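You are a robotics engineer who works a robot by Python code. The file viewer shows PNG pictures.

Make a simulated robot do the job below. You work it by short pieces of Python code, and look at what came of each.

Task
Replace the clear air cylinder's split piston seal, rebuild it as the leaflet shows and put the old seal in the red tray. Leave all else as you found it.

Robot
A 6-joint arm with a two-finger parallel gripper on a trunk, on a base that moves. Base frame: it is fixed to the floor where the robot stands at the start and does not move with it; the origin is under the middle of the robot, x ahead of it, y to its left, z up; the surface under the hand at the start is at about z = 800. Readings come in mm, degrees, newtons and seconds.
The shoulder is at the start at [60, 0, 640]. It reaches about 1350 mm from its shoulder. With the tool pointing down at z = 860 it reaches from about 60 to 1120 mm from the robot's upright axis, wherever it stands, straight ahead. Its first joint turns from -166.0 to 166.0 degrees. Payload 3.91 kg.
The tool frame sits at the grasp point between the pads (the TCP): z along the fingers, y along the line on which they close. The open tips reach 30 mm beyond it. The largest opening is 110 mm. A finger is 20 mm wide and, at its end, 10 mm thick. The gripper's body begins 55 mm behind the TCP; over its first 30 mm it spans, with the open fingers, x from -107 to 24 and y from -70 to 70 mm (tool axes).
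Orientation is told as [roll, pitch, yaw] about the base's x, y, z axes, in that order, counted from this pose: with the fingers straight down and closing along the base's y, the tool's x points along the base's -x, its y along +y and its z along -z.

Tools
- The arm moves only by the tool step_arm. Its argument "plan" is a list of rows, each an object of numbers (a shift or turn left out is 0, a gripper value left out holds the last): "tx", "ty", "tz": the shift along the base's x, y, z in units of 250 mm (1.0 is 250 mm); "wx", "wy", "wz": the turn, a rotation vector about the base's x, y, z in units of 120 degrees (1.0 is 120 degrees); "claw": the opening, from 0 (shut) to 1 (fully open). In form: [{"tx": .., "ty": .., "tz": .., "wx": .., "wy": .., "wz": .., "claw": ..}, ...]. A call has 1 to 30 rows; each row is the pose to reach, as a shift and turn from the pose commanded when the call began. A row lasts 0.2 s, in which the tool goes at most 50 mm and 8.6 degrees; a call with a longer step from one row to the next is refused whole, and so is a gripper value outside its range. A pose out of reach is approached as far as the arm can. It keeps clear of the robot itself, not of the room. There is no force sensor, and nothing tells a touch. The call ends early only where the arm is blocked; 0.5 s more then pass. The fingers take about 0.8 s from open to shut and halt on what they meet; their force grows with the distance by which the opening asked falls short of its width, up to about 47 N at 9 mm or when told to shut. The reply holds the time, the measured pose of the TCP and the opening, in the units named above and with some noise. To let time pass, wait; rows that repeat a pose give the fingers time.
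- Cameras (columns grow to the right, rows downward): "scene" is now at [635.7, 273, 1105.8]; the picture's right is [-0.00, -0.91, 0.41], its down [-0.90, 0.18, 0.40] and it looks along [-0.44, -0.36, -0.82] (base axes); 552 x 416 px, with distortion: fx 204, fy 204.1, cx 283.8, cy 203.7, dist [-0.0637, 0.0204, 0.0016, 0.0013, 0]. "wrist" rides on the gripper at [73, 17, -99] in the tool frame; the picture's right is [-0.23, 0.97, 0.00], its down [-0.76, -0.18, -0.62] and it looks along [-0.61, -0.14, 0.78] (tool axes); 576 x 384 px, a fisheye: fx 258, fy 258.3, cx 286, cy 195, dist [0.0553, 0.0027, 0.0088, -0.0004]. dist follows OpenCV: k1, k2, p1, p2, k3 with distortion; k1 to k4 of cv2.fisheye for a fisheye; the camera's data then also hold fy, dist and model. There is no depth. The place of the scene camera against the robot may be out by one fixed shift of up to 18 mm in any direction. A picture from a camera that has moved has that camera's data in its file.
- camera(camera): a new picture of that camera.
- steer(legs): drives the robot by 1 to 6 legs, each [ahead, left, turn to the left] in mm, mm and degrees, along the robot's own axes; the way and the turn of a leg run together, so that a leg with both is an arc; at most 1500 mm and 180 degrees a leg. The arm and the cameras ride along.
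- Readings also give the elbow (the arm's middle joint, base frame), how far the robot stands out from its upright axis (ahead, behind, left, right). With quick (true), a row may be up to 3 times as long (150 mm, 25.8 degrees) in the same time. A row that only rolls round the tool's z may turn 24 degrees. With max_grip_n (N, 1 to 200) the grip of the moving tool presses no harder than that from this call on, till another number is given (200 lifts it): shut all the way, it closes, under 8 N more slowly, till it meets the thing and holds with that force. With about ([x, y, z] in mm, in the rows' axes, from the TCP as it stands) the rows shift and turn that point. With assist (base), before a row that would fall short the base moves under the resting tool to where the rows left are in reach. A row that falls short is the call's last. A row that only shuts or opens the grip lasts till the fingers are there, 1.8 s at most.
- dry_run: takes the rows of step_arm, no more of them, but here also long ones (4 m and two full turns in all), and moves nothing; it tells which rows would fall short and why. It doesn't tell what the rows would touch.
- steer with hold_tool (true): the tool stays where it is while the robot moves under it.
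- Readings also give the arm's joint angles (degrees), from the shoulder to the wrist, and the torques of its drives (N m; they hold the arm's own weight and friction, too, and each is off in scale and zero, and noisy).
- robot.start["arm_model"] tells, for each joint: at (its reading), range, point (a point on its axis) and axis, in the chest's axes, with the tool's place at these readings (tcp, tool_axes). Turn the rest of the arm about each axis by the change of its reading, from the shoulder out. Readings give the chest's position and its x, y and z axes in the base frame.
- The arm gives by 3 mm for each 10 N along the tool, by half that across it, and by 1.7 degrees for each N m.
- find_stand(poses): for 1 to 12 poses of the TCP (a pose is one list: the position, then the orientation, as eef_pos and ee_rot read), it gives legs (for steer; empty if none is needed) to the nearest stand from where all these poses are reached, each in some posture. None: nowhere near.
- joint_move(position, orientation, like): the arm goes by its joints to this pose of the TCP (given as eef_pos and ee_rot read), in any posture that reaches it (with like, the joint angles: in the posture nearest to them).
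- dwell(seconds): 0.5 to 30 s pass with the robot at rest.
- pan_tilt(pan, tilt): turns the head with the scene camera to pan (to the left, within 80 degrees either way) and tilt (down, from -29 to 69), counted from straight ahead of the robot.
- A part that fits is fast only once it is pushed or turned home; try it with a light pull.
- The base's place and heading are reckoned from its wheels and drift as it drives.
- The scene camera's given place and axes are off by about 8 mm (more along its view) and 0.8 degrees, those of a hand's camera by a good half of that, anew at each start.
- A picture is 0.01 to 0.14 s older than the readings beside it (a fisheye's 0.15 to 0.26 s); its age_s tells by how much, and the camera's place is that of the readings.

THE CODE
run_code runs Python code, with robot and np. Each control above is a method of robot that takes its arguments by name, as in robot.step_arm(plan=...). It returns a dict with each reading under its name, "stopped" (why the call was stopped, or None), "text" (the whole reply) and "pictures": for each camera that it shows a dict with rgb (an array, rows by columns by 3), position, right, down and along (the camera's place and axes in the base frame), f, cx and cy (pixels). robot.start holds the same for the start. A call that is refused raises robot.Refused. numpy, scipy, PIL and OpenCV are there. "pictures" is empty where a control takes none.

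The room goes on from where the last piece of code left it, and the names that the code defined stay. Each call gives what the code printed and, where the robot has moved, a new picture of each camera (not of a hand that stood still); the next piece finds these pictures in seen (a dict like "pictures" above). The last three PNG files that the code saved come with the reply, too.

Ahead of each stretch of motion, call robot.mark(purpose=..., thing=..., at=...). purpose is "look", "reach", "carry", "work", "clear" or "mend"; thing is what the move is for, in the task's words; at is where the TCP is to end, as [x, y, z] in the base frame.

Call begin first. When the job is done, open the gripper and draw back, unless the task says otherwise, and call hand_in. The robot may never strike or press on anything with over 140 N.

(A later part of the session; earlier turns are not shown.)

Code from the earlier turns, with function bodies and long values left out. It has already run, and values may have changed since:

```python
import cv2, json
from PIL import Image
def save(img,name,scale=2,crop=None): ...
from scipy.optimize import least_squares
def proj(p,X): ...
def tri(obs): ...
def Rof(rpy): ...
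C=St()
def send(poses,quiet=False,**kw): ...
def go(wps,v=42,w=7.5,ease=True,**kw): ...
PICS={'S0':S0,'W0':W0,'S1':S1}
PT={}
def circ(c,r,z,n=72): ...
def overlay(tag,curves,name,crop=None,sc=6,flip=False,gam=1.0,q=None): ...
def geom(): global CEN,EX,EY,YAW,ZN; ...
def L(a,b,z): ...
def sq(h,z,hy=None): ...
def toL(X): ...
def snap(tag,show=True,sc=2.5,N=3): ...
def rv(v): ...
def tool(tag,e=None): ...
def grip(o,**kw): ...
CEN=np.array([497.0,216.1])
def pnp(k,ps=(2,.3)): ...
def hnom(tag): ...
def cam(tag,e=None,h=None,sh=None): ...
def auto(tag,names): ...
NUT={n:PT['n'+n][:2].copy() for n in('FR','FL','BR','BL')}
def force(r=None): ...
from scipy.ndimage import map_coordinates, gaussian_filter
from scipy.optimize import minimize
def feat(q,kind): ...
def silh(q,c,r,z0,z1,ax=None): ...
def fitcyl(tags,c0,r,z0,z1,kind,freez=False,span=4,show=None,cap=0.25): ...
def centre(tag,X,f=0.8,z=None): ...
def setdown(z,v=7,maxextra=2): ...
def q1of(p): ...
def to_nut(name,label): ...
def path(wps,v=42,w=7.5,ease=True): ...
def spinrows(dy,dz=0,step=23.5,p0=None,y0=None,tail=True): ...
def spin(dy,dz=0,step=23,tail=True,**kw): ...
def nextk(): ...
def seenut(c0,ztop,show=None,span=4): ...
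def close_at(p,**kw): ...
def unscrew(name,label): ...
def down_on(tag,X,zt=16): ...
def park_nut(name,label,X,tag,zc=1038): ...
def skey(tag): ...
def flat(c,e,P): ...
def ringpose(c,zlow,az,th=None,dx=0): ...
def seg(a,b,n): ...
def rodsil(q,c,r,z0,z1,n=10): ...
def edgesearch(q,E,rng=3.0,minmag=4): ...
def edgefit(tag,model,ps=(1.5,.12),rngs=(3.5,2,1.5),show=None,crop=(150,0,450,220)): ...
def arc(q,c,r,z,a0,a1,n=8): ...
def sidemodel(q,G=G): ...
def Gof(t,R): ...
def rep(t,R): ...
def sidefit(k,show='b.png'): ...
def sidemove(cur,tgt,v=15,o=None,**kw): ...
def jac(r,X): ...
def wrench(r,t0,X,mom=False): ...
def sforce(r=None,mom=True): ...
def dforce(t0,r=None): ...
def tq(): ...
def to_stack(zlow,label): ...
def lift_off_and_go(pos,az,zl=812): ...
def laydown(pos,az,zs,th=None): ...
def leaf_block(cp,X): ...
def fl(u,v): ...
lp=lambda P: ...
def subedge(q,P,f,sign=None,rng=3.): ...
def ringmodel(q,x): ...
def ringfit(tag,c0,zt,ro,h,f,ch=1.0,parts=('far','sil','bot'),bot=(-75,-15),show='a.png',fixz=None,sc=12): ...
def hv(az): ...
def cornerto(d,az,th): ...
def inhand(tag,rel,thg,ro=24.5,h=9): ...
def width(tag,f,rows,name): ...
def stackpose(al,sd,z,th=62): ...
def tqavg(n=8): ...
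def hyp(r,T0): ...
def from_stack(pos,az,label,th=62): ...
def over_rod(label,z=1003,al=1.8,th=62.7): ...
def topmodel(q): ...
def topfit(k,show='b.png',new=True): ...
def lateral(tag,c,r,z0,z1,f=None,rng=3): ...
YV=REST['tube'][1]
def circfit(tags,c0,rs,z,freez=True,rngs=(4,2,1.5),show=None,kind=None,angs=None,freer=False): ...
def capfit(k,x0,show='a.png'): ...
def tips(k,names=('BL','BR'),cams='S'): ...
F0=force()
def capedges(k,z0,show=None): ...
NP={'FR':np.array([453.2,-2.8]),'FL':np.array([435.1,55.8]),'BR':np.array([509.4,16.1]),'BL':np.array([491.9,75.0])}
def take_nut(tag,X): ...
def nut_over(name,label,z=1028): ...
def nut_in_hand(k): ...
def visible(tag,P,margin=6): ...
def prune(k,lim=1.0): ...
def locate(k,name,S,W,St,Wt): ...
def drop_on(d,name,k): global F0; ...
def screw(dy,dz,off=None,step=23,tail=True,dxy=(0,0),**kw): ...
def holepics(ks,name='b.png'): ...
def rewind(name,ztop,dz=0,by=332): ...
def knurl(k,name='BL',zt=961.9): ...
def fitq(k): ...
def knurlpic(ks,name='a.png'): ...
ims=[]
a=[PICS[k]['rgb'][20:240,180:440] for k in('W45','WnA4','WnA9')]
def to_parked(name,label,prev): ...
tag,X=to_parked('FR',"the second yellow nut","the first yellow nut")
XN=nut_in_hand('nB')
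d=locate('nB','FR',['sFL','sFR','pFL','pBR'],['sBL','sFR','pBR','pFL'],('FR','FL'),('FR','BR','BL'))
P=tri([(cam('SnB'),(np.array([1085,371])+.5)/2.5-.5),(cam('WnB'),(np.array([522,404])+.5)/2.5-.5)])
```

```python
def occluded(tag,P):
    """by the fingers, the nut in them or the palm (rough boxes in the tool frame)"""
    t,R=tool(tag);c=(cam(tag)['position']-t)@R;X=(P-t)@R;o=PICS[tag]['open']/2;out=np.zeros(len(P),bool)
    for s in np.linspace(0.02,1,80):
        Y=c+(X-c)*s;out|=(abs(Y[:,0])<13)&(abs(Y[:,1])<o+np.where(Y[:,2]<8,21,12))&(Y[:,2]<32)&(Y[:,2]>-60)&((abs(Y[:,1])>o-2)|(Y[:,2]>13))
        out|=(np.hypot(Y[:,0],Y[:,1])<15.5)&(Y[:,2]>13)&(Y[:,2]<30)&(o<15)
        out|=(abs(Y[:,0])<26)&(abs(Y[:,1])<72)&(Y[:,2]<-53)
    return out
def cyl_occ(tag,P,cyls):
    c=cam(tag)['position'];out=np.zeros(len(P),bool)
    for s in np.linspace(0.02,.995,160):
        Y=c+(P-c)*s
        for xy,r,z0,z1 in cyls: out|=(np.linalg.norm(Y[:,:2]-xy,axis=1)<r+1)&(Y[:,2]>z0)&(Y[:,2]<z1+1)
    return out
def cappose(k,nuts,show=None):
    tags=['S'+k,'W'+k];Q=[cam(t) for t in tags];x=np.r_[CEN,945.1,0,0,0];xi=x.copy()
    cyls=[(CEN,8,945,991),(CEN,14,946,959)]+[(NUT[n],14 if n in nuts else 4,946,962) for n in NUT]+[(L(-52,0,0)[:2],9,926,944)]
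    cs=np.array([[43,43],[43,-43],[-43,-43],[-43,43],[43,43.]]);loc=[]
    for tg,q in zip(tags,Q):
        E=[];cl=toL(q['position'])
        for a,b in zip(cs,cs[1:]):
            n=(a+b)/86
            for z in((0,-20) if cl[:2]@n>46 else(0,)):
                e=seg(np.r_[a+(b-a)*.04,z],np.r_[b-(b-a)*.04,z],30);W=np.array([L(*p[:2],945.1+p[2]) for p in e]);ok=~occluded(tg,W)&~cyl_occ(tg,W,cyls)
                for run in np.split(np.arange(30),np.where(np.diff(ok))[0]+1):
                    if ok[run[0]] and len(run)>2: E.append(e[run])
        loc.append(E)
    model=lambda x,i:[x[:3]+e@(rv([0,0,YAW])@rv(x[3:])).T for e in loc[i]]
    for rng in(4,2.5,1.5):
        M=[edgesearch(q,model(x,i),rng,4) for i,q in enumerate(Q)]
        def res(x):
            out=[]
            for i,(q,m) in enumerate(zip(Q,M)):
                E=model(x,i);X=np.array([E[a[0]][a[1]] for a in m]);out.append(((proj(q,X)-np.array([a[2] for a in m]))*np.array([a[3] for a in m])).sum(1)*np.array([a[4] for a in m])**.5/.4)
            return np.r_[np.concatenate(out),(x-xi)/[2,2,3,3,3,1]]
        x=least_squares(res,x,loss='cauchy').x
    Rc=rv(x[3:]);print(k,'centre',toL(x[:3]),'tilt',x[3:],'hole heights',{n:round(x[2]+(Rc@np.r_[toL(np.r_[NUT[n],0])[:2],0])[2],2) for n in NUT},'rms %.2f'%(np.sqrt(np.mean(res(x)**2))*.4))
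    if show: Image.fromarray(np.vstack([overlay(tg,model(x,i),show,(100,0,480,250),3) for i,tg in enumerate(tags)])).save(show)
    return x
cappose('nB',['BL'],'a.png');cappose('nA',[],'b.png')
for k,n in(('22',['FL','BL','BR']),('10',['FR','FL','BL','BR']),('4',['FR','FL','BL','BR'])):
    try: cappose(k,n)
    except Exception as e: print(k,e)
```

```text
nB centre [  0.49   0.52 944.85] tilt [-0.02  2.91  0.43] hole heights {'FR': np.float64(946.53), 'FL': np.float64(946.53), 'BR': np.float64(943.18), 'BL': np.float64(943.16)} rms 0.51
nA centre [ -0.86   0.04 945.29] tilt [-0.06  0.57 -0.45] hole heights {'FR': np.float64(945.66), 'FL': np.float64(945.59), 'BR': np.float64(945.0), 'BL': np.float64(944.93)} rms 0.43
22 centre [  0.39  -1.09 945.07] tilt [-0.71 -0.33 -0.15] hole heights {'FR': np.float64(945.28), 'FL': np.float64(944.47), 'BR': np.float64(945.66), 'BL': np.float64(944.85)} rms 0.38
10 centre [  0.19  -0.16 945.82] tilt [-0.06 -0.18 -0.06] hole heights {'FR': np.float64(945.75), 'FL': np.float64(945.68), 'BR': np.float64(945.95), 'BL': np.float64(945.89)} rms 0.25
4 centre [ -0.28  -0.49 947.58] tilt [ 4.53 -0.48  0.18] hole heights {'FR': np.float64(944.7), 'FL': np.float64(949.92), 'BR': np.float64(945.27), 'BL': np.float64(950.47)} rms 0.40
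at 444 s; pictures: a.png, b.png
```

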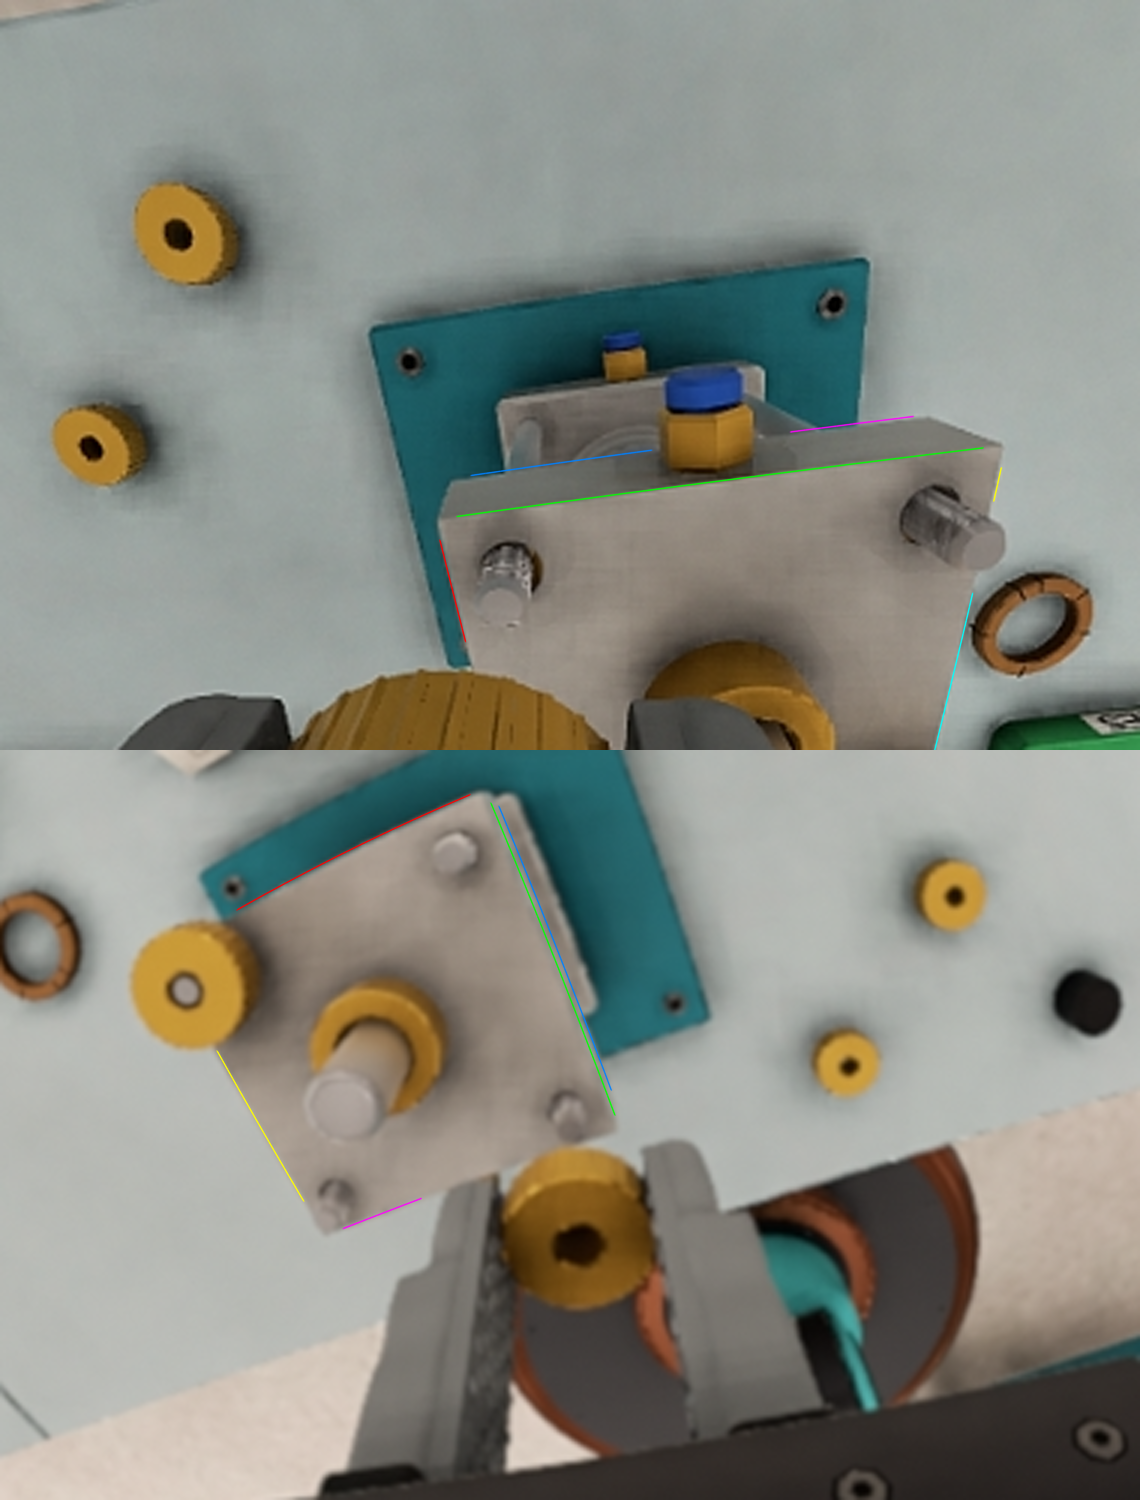

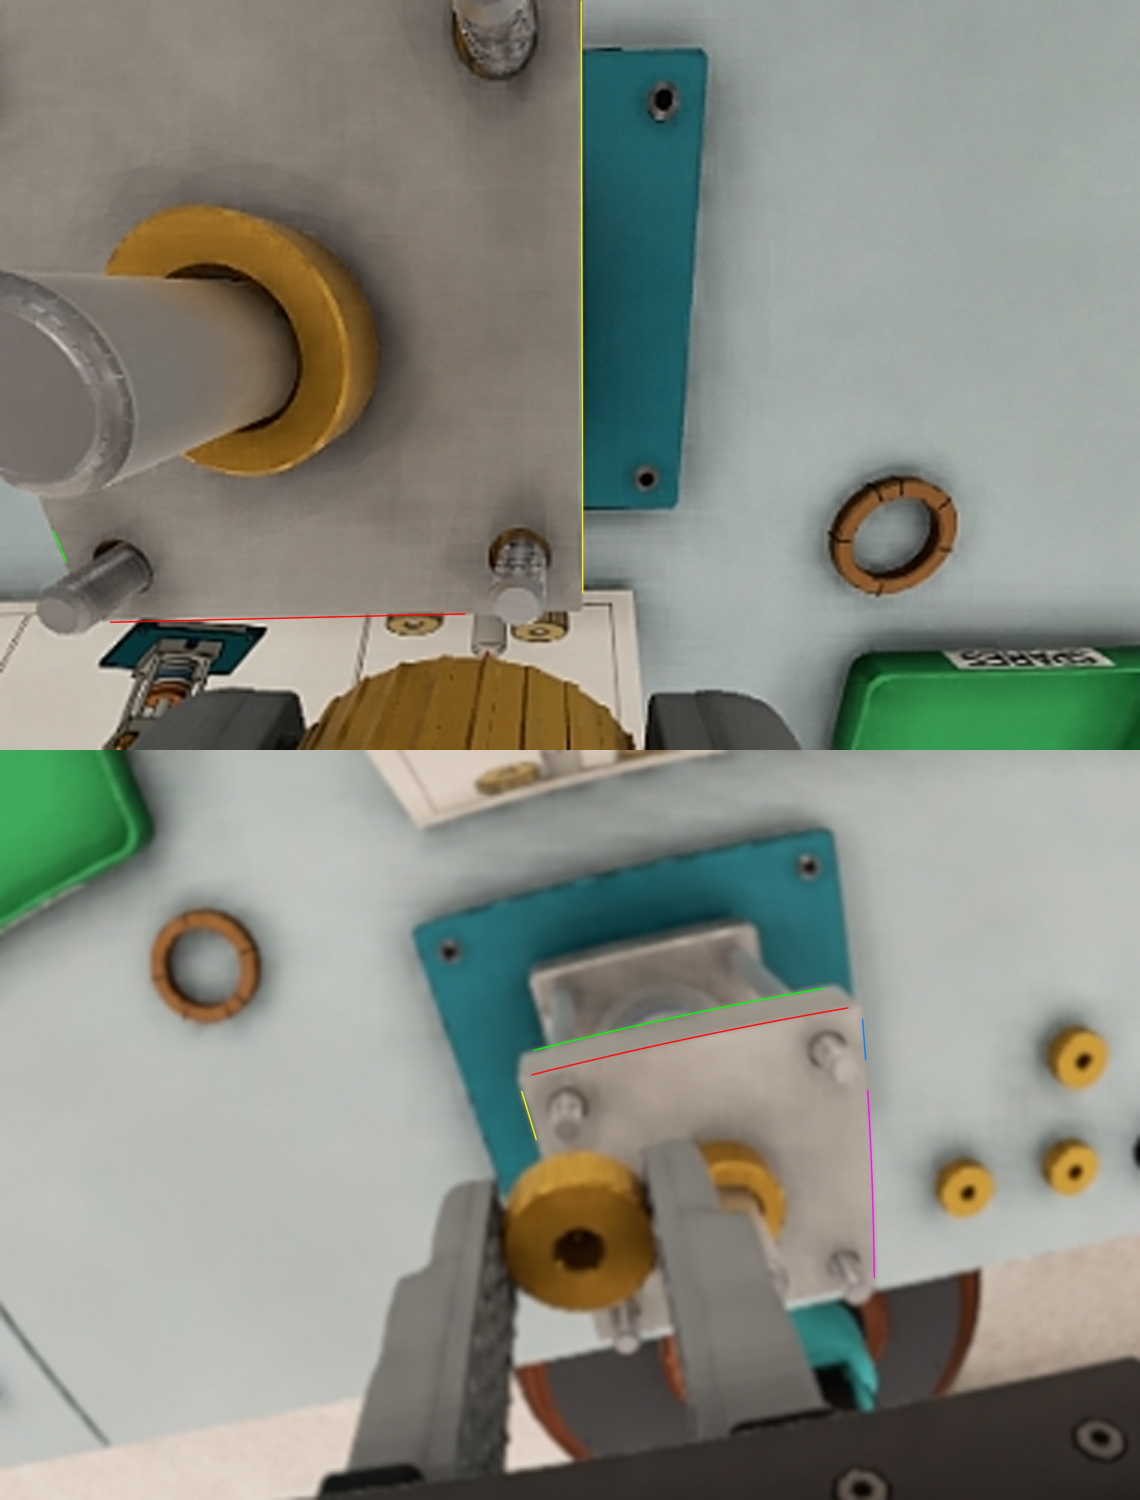

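```python
k,F=drop_on(d,'FR','nB')
robot.mark(purpose="work",thing="the second yellow nut, screwed on",at=[*map(float,NUT['FR']),978.])
def run_down(name,F,n=3):
    ks=[]
    r=screw(-332,-2.4 if F[2]<3 else -1.5,XN*.8,quiet=True);print('  turned',r['ee_rot'],r['joint torques'][-1],force()-F0,r['stopped']);assert not r['stopped']
    for i in range(n-1):
        ks.append(rewind(name,965-1.15*i,dz=1.6 if i==0 else 0))
        r=screw(-332,-1.2,quiet=True);print('  turned',r['ee_rot'],r['joint torques'][-1],force()-F0,r['stopped']);assert not r['stopped']
        if r['joint torques'][-1]>0.45: break
    return ks
ks=run_down('FR',F)
snap('nB3',show=False);holepics([46,45,44,43]+ks+['nB3'])
```

```text
entered? [475.1, 174.8, 990.7] [ 0.7   1.56 -0.15]
t 447.9 pos [474.7, 175.1, 983.9] rot [-0.1, -0.1, -171.3] open 26.4 stopped None | cmd [474.62 176.17 983.36] [   0.      0.   -171.06] 
   q [-22.8, -14.1, 0.0, 112.8, 0.2, 81.3, -166.0] tq [1.79, -13.04, 0.3, -25.92, -2.06, 1.3, 0.13]
at thread [ 1.9  10.24  0.49]
fit [475.02 175.1  967.02] in tool [ 0.34  0.07 16.88] score 0.289
  turned [0.2, -0.1, -142.6] 0.07 [ 1.01  2.25 11.22] None
fit [475.17 175.84 964.93] in tool [ 0.96 -0.78 16.17] score 0.312
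  grip 26.3 [-3.76  1.49 -0.3 ]
  turned [0.0, -0.4, -142.2] 0.67 [-1.7  -0.16 -0.2 ] None
fit [519.97 257.16 965.03] in tool [-0.43 -0.17 14.77] score 0.314
fit [518.9  258.21 963.57] in tool [-0.17 -0.36 14.83] score 0.321
fit [519.84 257.14 963.  ] in tool [-0.87  0.02 15.61] score 0.316
fit [519.16 256.9  961.94] in tool [ 1.13 -0.96 14.15] score 0.321
fit [475.17 175.84 964.93] in tool [ 0.96 -0.78 16.17] score 0.312
fit [474.9  175.87 964.22] in tool [ 0.38 -0.01 16.07] score 0.297
at 460 s; pictures: scene, wrist, a.png, b.png
```

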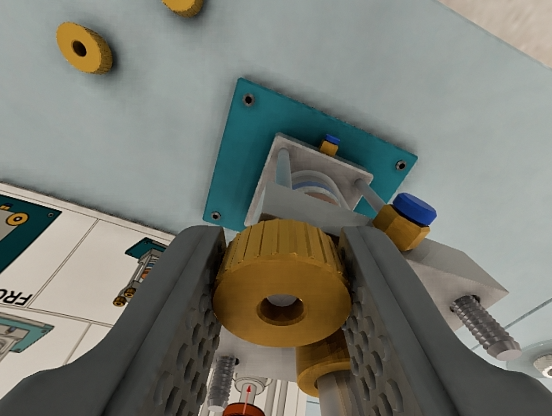

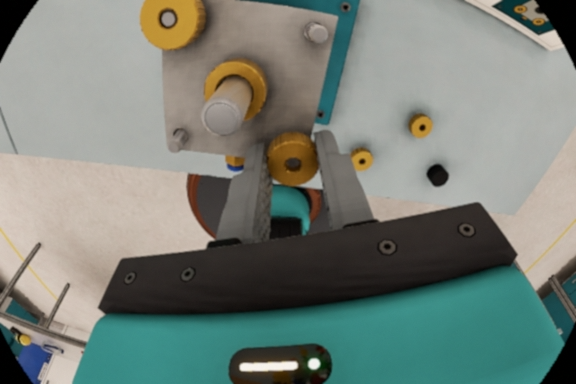

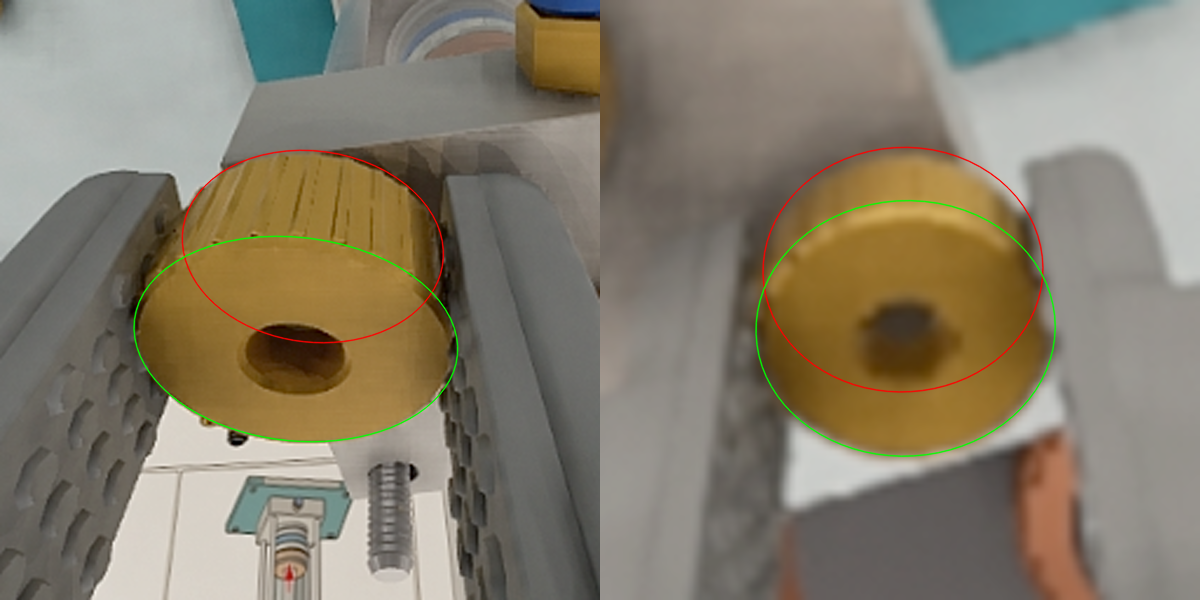

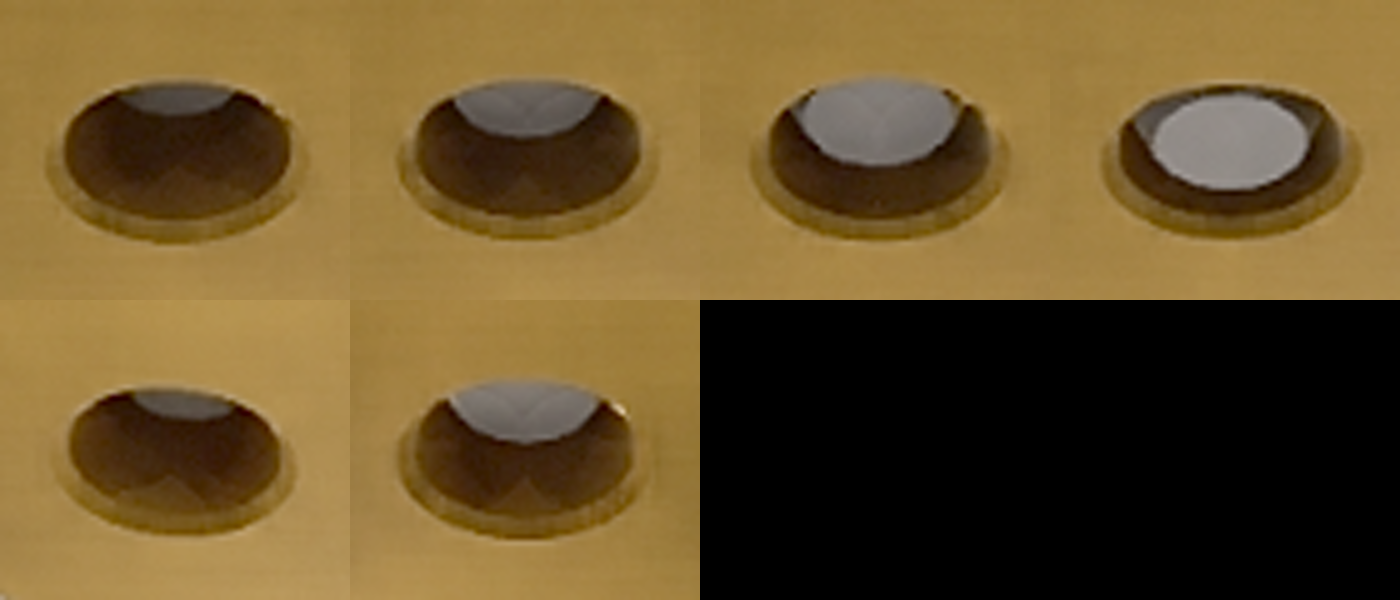

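```python
def depth(k,show=None):
    """how far the tie rod's tip lies under the nut's top"""
    k=str(k);tg='S'+k;q=cam(tg);t,R=tool('W'+k);X=t+R@fitq(k);g=(q['rgb'].astype(float))
    f=g[...,2];x=np.r_[X[:2],0.]
    fl=g.sum(2)
    for rng in(3,1.5):
        m=subedge(q,arc(q,x[:2],4.35,X[2]-.6,120,240,16),fl,rng=rng)+[];m2=subedge(q,arc(q,x[:2],4.35,X[2]-.6,70,100,5),fl,rng=rng);m3=subedge(q,arc(q,x[:2],4.35,X[2]-.6,-100,-70,5),fl,rng=rng)
        def res(c):
            out=[]
            for mm,a in((m,(120,240,16)),(m2,(70,100,5)),(m3,(-100,-70,5))):
                uv=proj(q,arc(q,c,4.35,X[2]-.6,*a));out+=[(uv[i]-u)@n for i,u,n,_ in mm]
            return np.array(out)
        x[:2]=least_squares(res,x[:2],loss='soft_l1',f_scale=.3).x
    ds=np.arange(-.6,5,.02);sc=[]
    for dd in ds:
        a=proj(q,arc(q,x[:2],2.85,X[2]-dd+.12,150,210,9));b=proj(q,arc(q,x[:2],2.85,X[2]-dd-.12,150,210,9))
        sc.append(np.mean(map_coordinates(f,[b[:,1],b[:,0]],order=3)-map_coordinates(f,[a[:,1],a[:,0]],order=3)))
    return round(float(ds[np.argmax(sc)]),2)
print({k:depth(k) for k in(46,45,44,43,36+1,38,31,32,11,'nA4','nA5','nA6','nA7','nA8','nA9','nB3')})
def hop(name,label,yaw,ztop,prev):
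    robot.mark(purpose="clear",thing=prev,at=[float(C.p[0]),float(C.p[1]),1030.]);grip(35,quiet=True)
    n=NUT[name];p0=C.p.copy();y=C.yaw
    robot.mark(purpose="reach",thing=label,at=[*map(float,n),float(ztop+16)])
    go([(p0+[0,0,24],(0,0,y+(yaw-y)*.08),None),(np.r_[.92*p0[:2]+.08*n,1030],(0,0,y+(yaw-y)*.28),None),(np.r_[0.08*p0[:2]+0.92*n,1030],(0,0,y+(yaw-y)*.72),37),(np.r_[n,1001],(0,0,yaw),None)],v=28,w=8.3,quiet=True)
    tag,X=seenut(n,ztop);down_on(tag,X,zt=16)
    tag,X=seenut(n,ztop,span=3);close_at(centre(tag,X,.7),quiet=True);print('grip',C.last['opening'],force()-F0)
    assert 25<C.last['opening']<29
    return tag[1:]
k=hop('BL',"the first yellow nut",-136,961.5,"the second yellow nut");print(depth(k))
```

```text
{46: 4.44, 45: 3.28, 44: 2.08, 43: 0.88, 37: 0.92, 38: 2.06, 31: 0.92, 32: 2.06, 11: 0.92, 'nA4': 0.74, 'nA5': 0.04, 'nA6': -0.14, 'nA7': -0.24, 'nA8': -0.32, 'nA9': -0.38, 'nB3': 3.16}
fit [519.14 257.9  961.21] in tool [ 0.06 -1.67 38.6 ] score 0.348
fit [519.01 257.5  961.31] in tool [ 1.65  1.35 15.97] score 0.328
grip 26.8 [-1.49 -1.28 -0.28]
-0.42
at 464 s; pictures: scene, wrist
```

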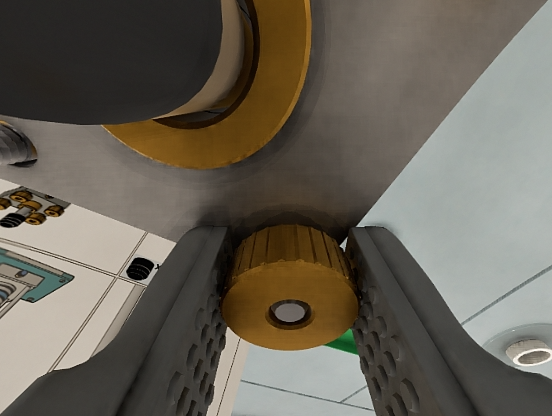

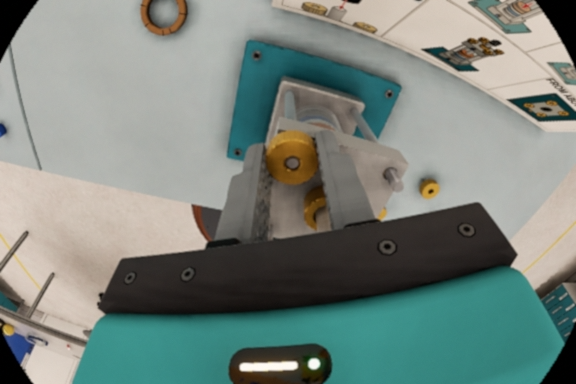

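```python
def depth(k,show=False):
    k=str(k);tg='S'+k;q=cam(tg);t,R=tool('W'+k);X=t+R@fitq(k);g=q['rgb'].astype(float)
    yel=gaussian_filter((g[...,0]-g[...,2]),.3);c=X[:2].copy()
    # the bright yellow ends at the hole: near rim (r 5.0, top) and far wall's top (r 4.35)
    mod=lambda c:[arc(q,c,4.75,X[2]-.2,-55,55,12),arc(q,c,4.35,X[2]-.6,100,260,18)]
    def sc(c):
        s=0
        for i,e in enumerate(mod(c)):
            uv=proj(q,e);u0=proj(q,np.r_[c,X[2]-.4]);n=uv-u0;n/=np.linalg.norm(n,axis=1,keepdims=True);a=uv+.8*n;b=uv-.8*n
            s+=np.mean(map_coordinates(yel,[a[:,1],a[:,0]],order=1)-map_coordinates(yel,[b[:,1],b[:,0]],order=1))
        return -s
    gr=np.arange(-1.2,1.21,.2);c=min(((sc(c+[i,j]),tuple(c+[i,j])) for i in gr for j in gr))[1]
    c=minimize(sc,c,method='Nelder-Mead',options=dict(initial_simplex=np.array(c)+[[0,0],[.1,0],[0,.1]],xatol=.005)).x
    f=g[...,2];ds=np.arange(-.6,5,.02);s_=[]
    for dd in ds:
        a=proj(q,arc(q,c,2.85,X[2]-dd+.2,150,210,9));b=proj(q,arc(q,c,2.85,X[2]-dd-.2,150,210,9))
        s_.append(np.mean(map_coordinates(f,[b[:,1],b[:,0]],order=3)-map_coordinates(f,[a[:,1],a[:,0]],order=3)))
    dd=float(ds[np.argmax(s_)])
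    if show:
        u=proj(q,X)[0].astype(int);return dd,overlay(tg,mod(c)+[circ(c,2.85,X[2]-dd)],'a.png',(u[0]-30,u[1]-22,u[0]+30,u[1]+22),6,gam=.6)
    return round(dd,2)
kk=(46,45,44,43,37,31,11,'nA4','nA5','nA6','nA7','nA8','nA9',k,'nB3','nB3');o=[depth(a,True) for a in kk]
print({a:round(b[0],2) for a,b in zip(kk,o)})
Image.fromarray(np.vstack([np.hstack([b[1] for b in o[i:i+4]]) for i in range(0,16,4)])).save('a.png')
```

```text
{46: 4.36, 45: 3.2, 44: 2.0, 43: 0.82, 37: 0.84, 31: 0.8, 11: 0.82, 'nA4': 0.66, 'nA5': 0.66, 'nA6': 0.48, 'nA7': 0.42, 'nA8': 0.36, 'nA9': 0.32, '59': 0.46, 'nB3': 3.06}
at 464 s; pictures: a.png
```

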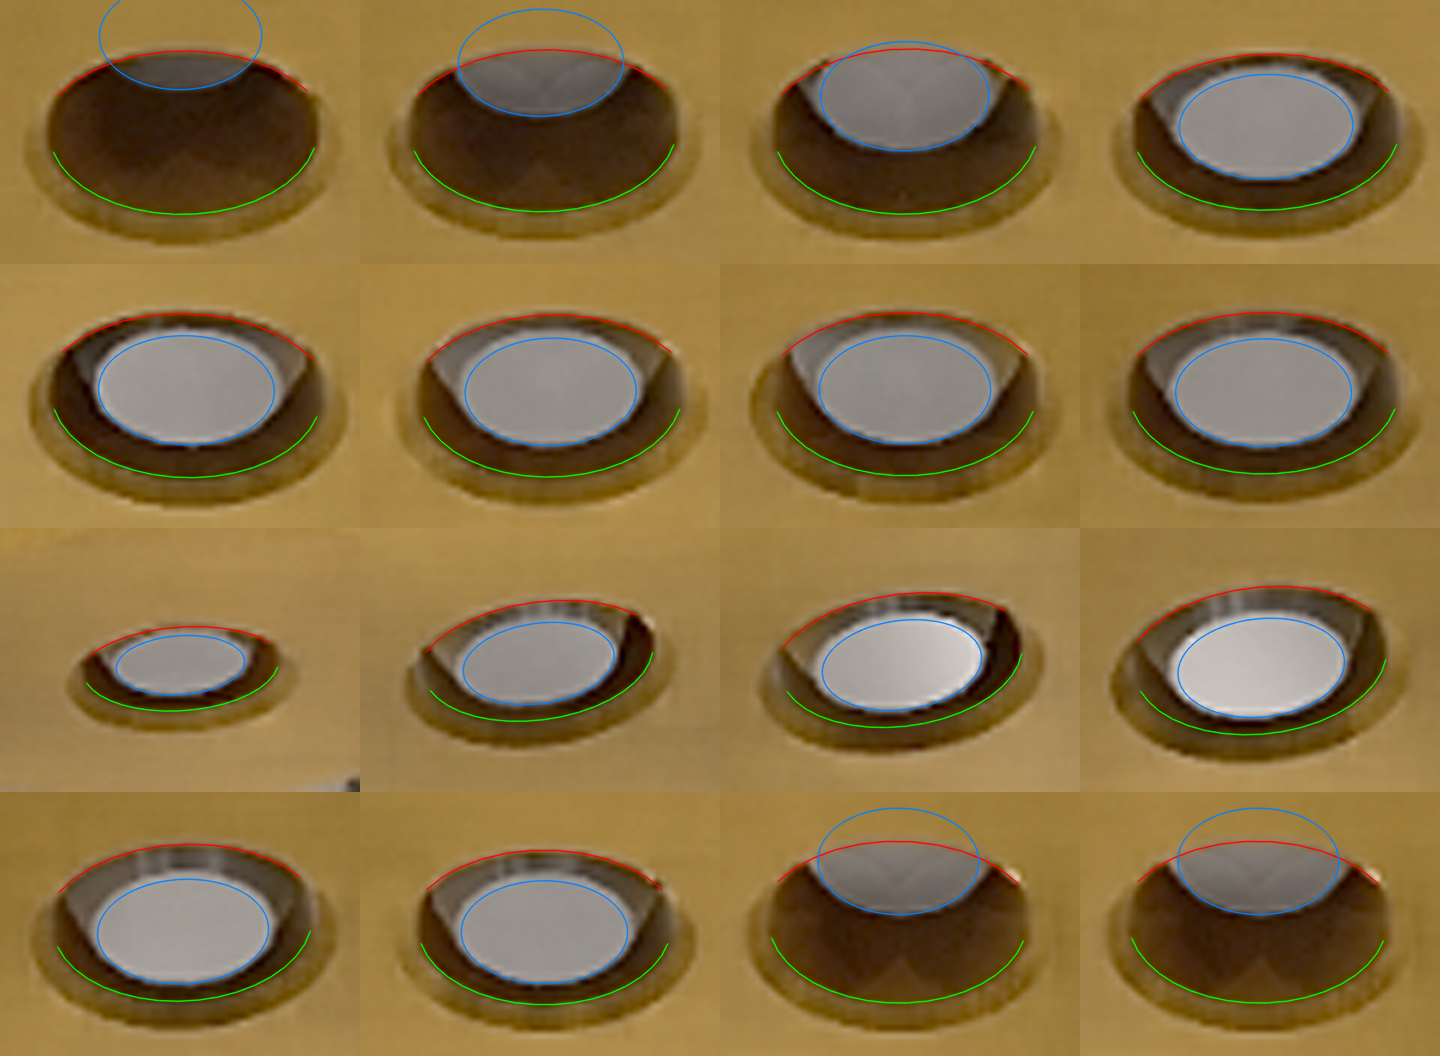

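```python
robot.mark(purpose="mend",thing="the first yellow nut, eased so the end cap lies level",at=[*map(float,NUT['BL']),978.])
r=screw(160,0.4);print(force()-F0)
snap('nA10',show=False);dd,im=depth('nA10',True);print(dd);Image.fromarray(im).save('a.png')
```

```text
t 466.7 pos [520.1, 259.0, 976.8] rot [-0.1, -0.2, 23.9] open 26.5 stopped None | cmd [519.35 258.89 978.81] [ 0.  0. 24.] 
   q [-29.4, -6.7, 0.0, 106.7, -0.2, 79.7, 5.4] tq [-1.7, -23.43, -0.18, -26.67, 0.28, 0.14, 0.21]
[ 1.24 -1.67  1.47]
0.42000000000000093
at 467 s; pictures: scene, wrist, a.png
```

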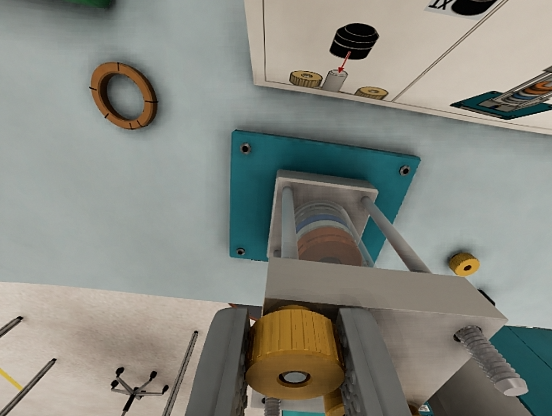

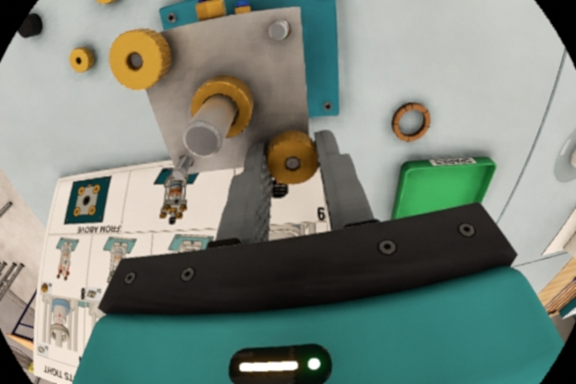

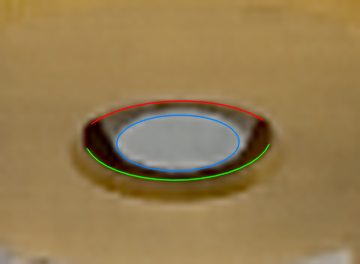

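```python
ims=[]
for kk in('nA5','nA10'):
    q=cam('S'+kk);t,R=tool('W'+kk);X=t+R@fitq(kk);u=proj(q,X)[0].astype(int);print(kk,X,fitq(kk),toL(q['position']))
    y1=min(416,u[1]+35);ims.append(cv2.resize((255*(q['rgb'][y1-130:y1,u[0]-60:u[0]+60]/255.)**.7).astype(np.uint8),None,fx=6.5,fy=6.5,interpolation=cv2.INTER_CUBIC))
Image.fromarray(np.hstack(ims)).save('a.png')
auto('SnA10',['sBL','sBR','sFL']);auto('WnA10',['sFL','sFR']);pnp('nA10');tips('nA10',('BR',),'S');tips('nA10',('FL',),'W');pnp('nA10');prune('nA10',1.5)
cappose('nA10',['BL','FR'],'b.png')
save(PICS['SnA10']['rgb'][240:416,230:552],'c.png',4.5)
```

```text
nA5 [518.79 257.65 961.77] [ 0.9  -0.37 15.43] [ 94.65  17.21 986.65]
nA10 [519.47 258.5  960.47] [ 0.84 -0.17 16.33] [ 99.59  45.88 986.34]
nA10 seen [519.79 257.63 977.8 ] [-0.03 -0.19 23.83] read [520.1 259.  976.8] [-0.1 -0.2 23.9] cmd [519.35 258.89 978.81] | SsBL:0.1 SsBR:0.4 SsFL:0.4 WsFR:0.8
nA10 seen [520.04 258.31 977.47] [-0.18 -0.01 23.89] read [520.1 259.  976.8] [-0.1 -0.2 23.9] cmd [519.35 258.89 978.81] | SsBL:0.0 SsBR:0.5 SsFL:0.4 WsFR:0.9 StBR:0.7 WtFL:1.7
nA10 seen [520.03 257.6  977.52] [ 0.   -0.11 23.84] read [520.1 259.  976.8] [-0.1 -0.2 23.9] cmd [519.35 258.89 978.81] | SsBL:0.1 SsBR:0.6 SsFL:0.4 WsFR:0.7 StBR:0.1
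nA10 centre [  0.3    0.24 946.3 ] tilt [0.12 1.28 0.01] hole heights {'FR': np.float64(946.96), 'FL': np.float64(947.11), 'BR': np.float64(945.49), 'BL': np.float64(945.63)} rms 0.46
at 467 s; pictures: a.png, b.png, c.png
```

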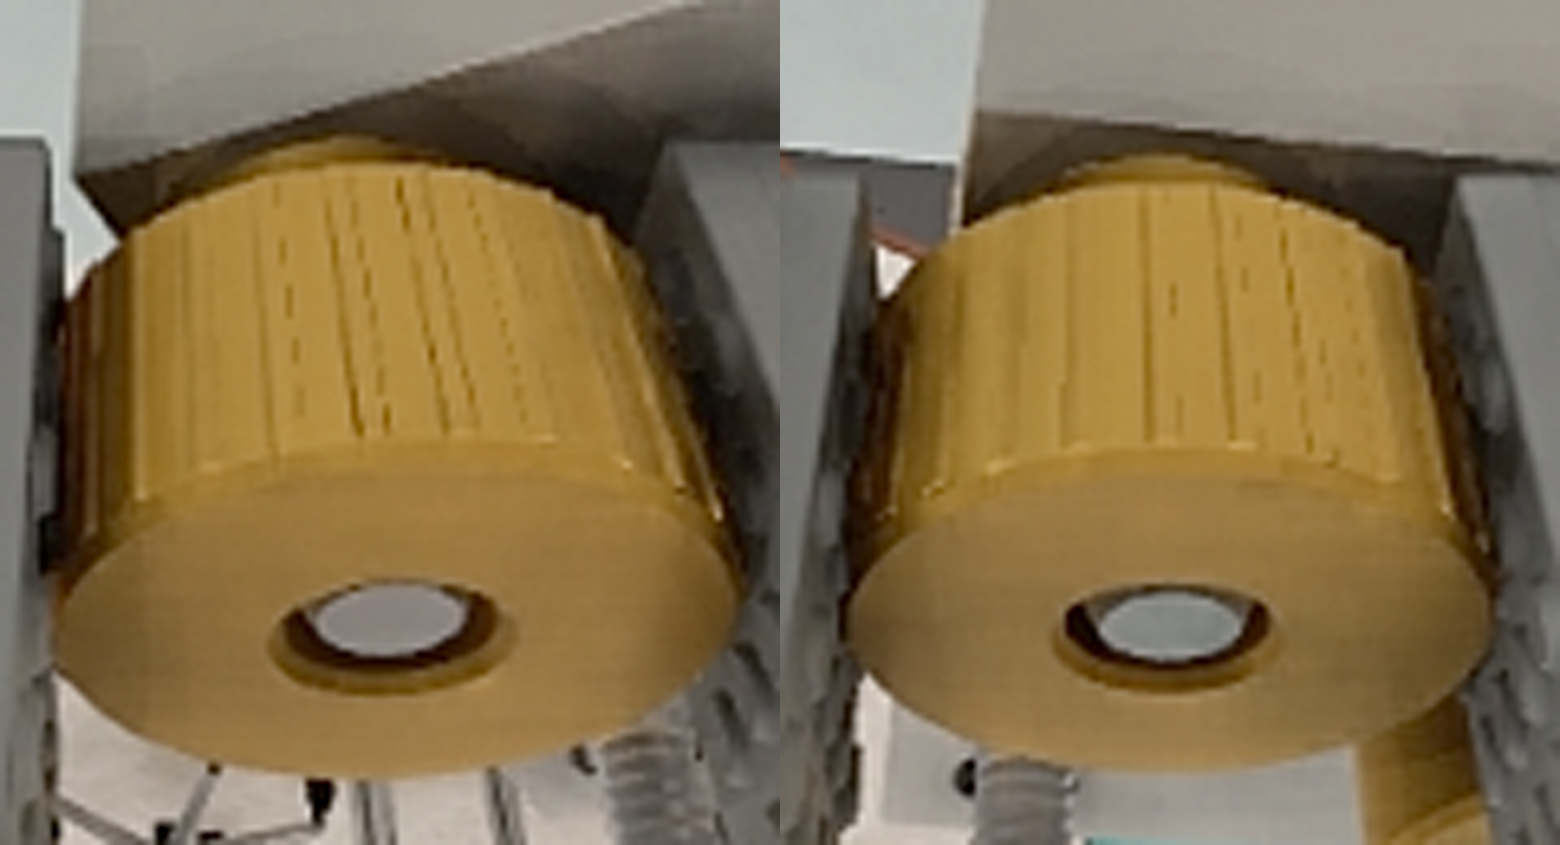

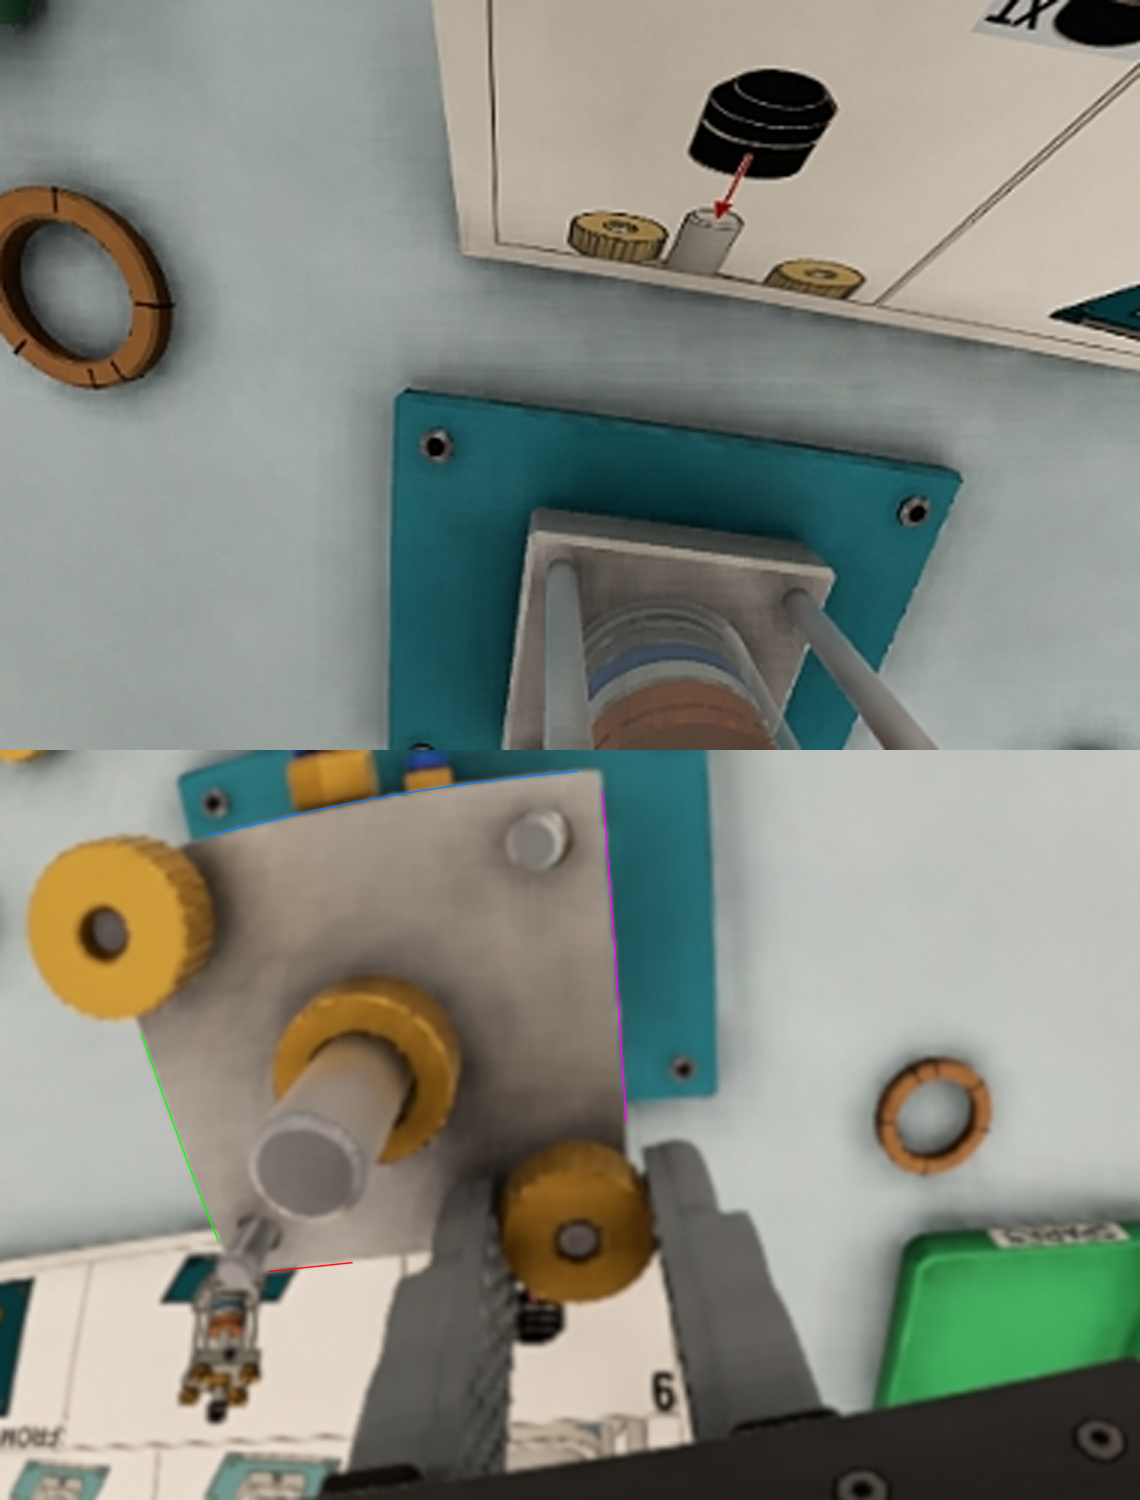

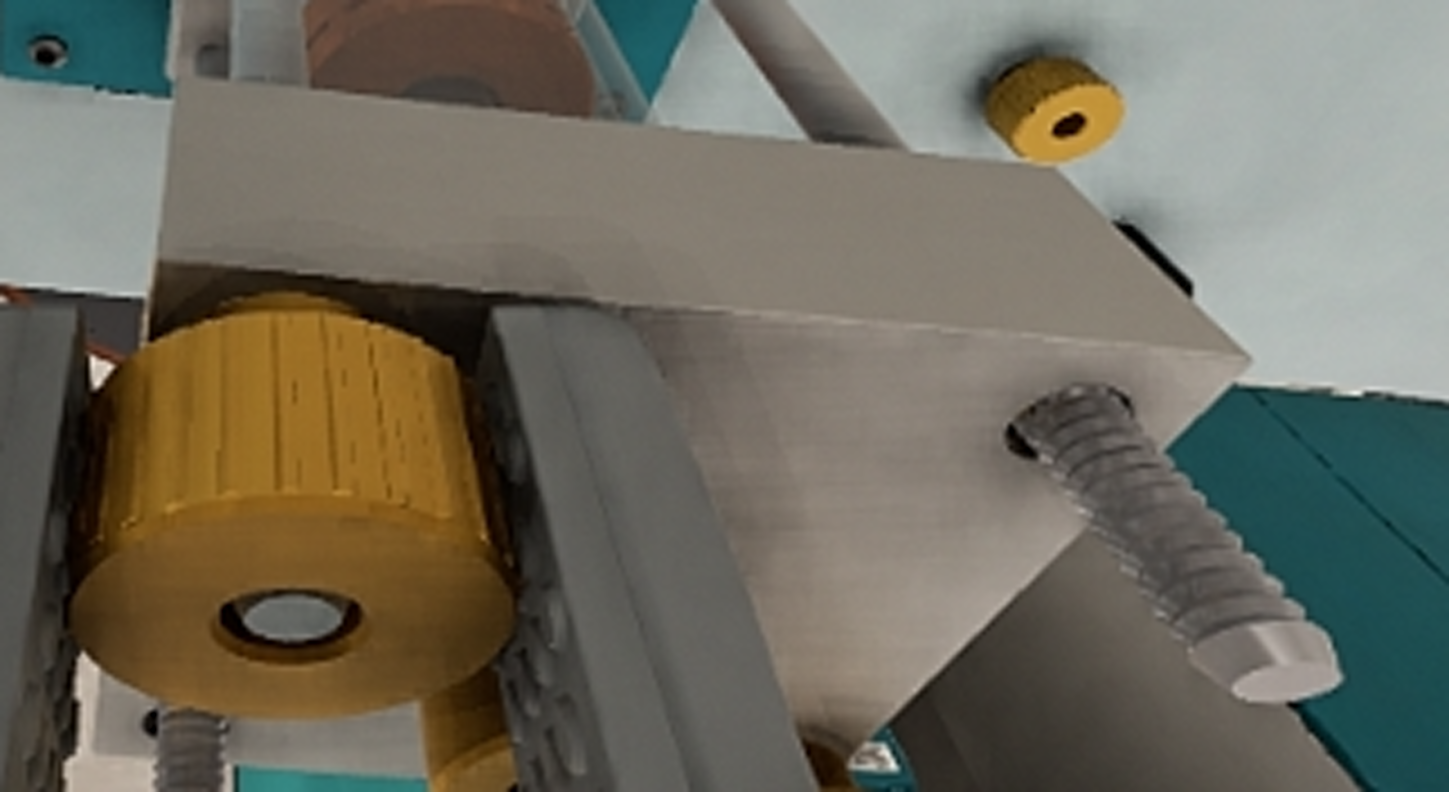

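```python
ks=['nA10']
for i,dy in enumerate((6,9)):
    r=send([(C.p.copy(),Rof([0,0,C.yaw+dy]),None)],quiet=True);C.yaw+=dy;print(C.yaw,r['ee_rot'],r['joint torques'],r['opening'])
    ks.append('nA%d'%(11+i));snap(ks[-1],show=False);print(depth(ks[-1]))
knurlpic(ks)
```

```text
30.0 [0.0, -0.1, 29.2] [0.36, -22.25, 1.23, -27.12, -0.78, 0.13, -0.34] 26.4
0.4
39.0 [-0.2, 0.0, 38.0] [0.0, -22.57, 0.56, -27.3, -0.43, -0.17, -0.41] 26.9
0.4
at 468 s; pictures: scene, wrist, a.png
```

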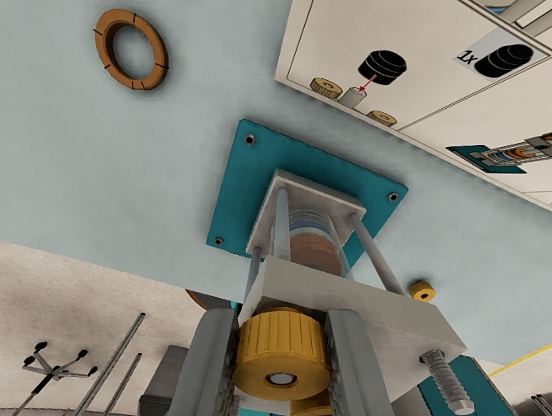

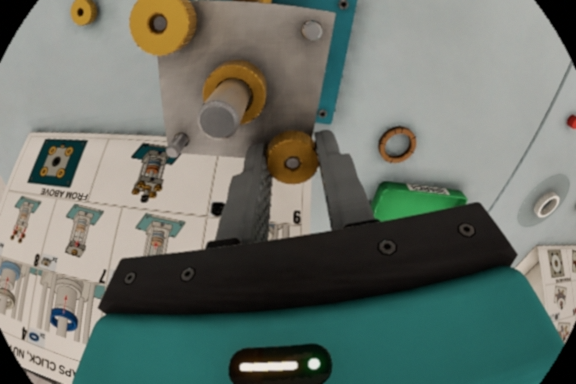

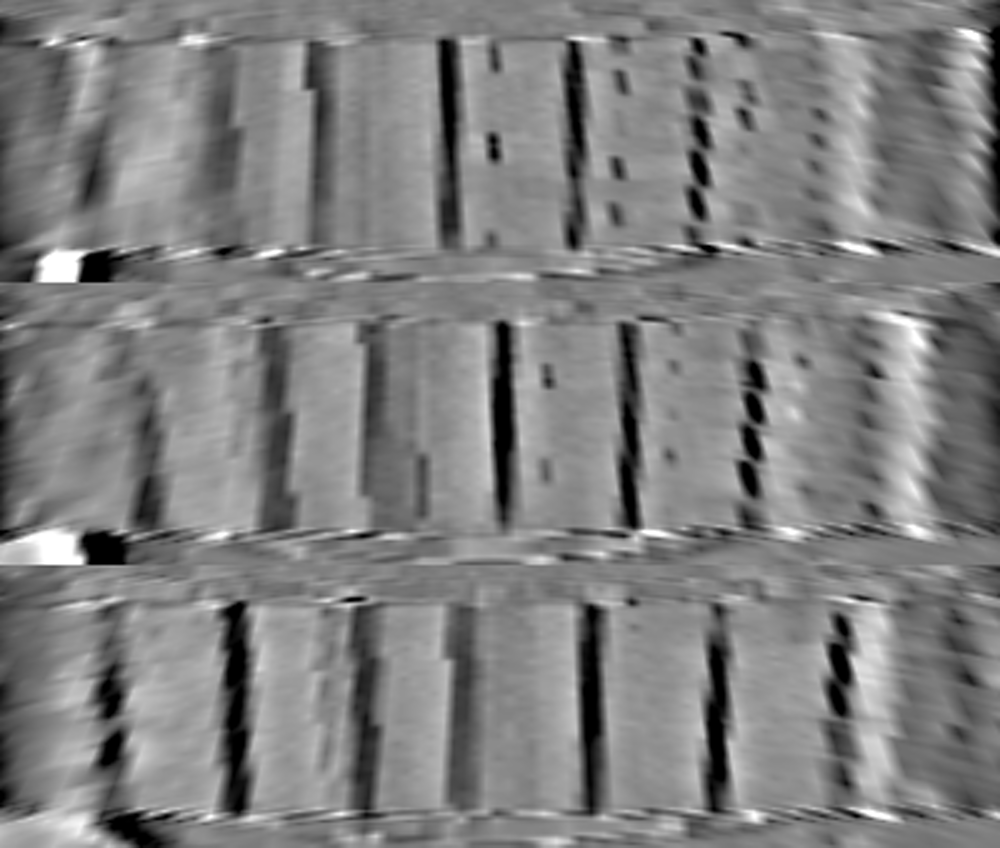

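```python
def hop(name,label,yaw,ztop,prev,purpose="reach"):
    robot.mark(purpose="clear" if purpose=="reach" else purpose,thing=prev,at=[float(C.p[0]),float(C.p[1]),1030.]);grip(35,quiet=True)
    n=NUT[name];p0=C.p.copy();y=C.yaw
    robot.mark(purpose=purpose,thing=label,at=[*map(float,n),float(ztop+16)])
    go([(p0+[0,0,24],(0,0,y+(yaw-y)*.08),None),(np.r_[.92*p0[:2]+.08*n,1030],(0,0,y+(yaw-y)*.28),None),(np.r_[0.08*p0[:2]+0.92*n,1030],(0,0,y+(yaw-y)*.72),37),(np.r_[n,1001],(0,0,yaw),None)],v=28,w=8.3,quiet=True)
    tag,X=seenut(n,ztop);down_on(tag,X,zt=15.5)
    tag,X=seenut(n,ztop,span=3);close_at(centre(tag,X,.7),quiet=True);print('grip',C.last['opening'],force()-F0)
    assert 25<C.last['opening']<29
    return tag[1:]
k=hop('FR',"the second yellow nut, slackened to free the end cap",-15,964.1,"the first yellow nut","mend");print(depth(k))
r=screw(200,0.7);print(force()-F0)
snap('nB4',show=False);dd,im=depth('nB4',True);print(dd);Image.fromarray(im).save('a.png')
```

```text
fit [474.8  176.87 963.41] in tool [-0.13  1.04 36.39] score 0.306
fit [474.92 175.75 964.92] in tool [ 0.13  1.99 14.58] score 0.291
grip 26.3 [1.34 2.55 0.4 ]
3.24
t 475.1 pos [475.4, 175.2, 979.1] rot [0.0, 0.0, -175.0] open 26.3 stopped None | cmd [475.55 177.73 980.81] [   0.    0. -175.] 
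   q [-23.1, -14.0, 0.0, 113.1, -0.1, 80.9, -161.8] tq [-3.11, -14.48, 1.31, -25.71, 2.34, 0.31, -0.16]
[  5.64 -10.38   2.88]
3.7200000000000037
at 475 s; pictures: scene, wrist, a.png
```

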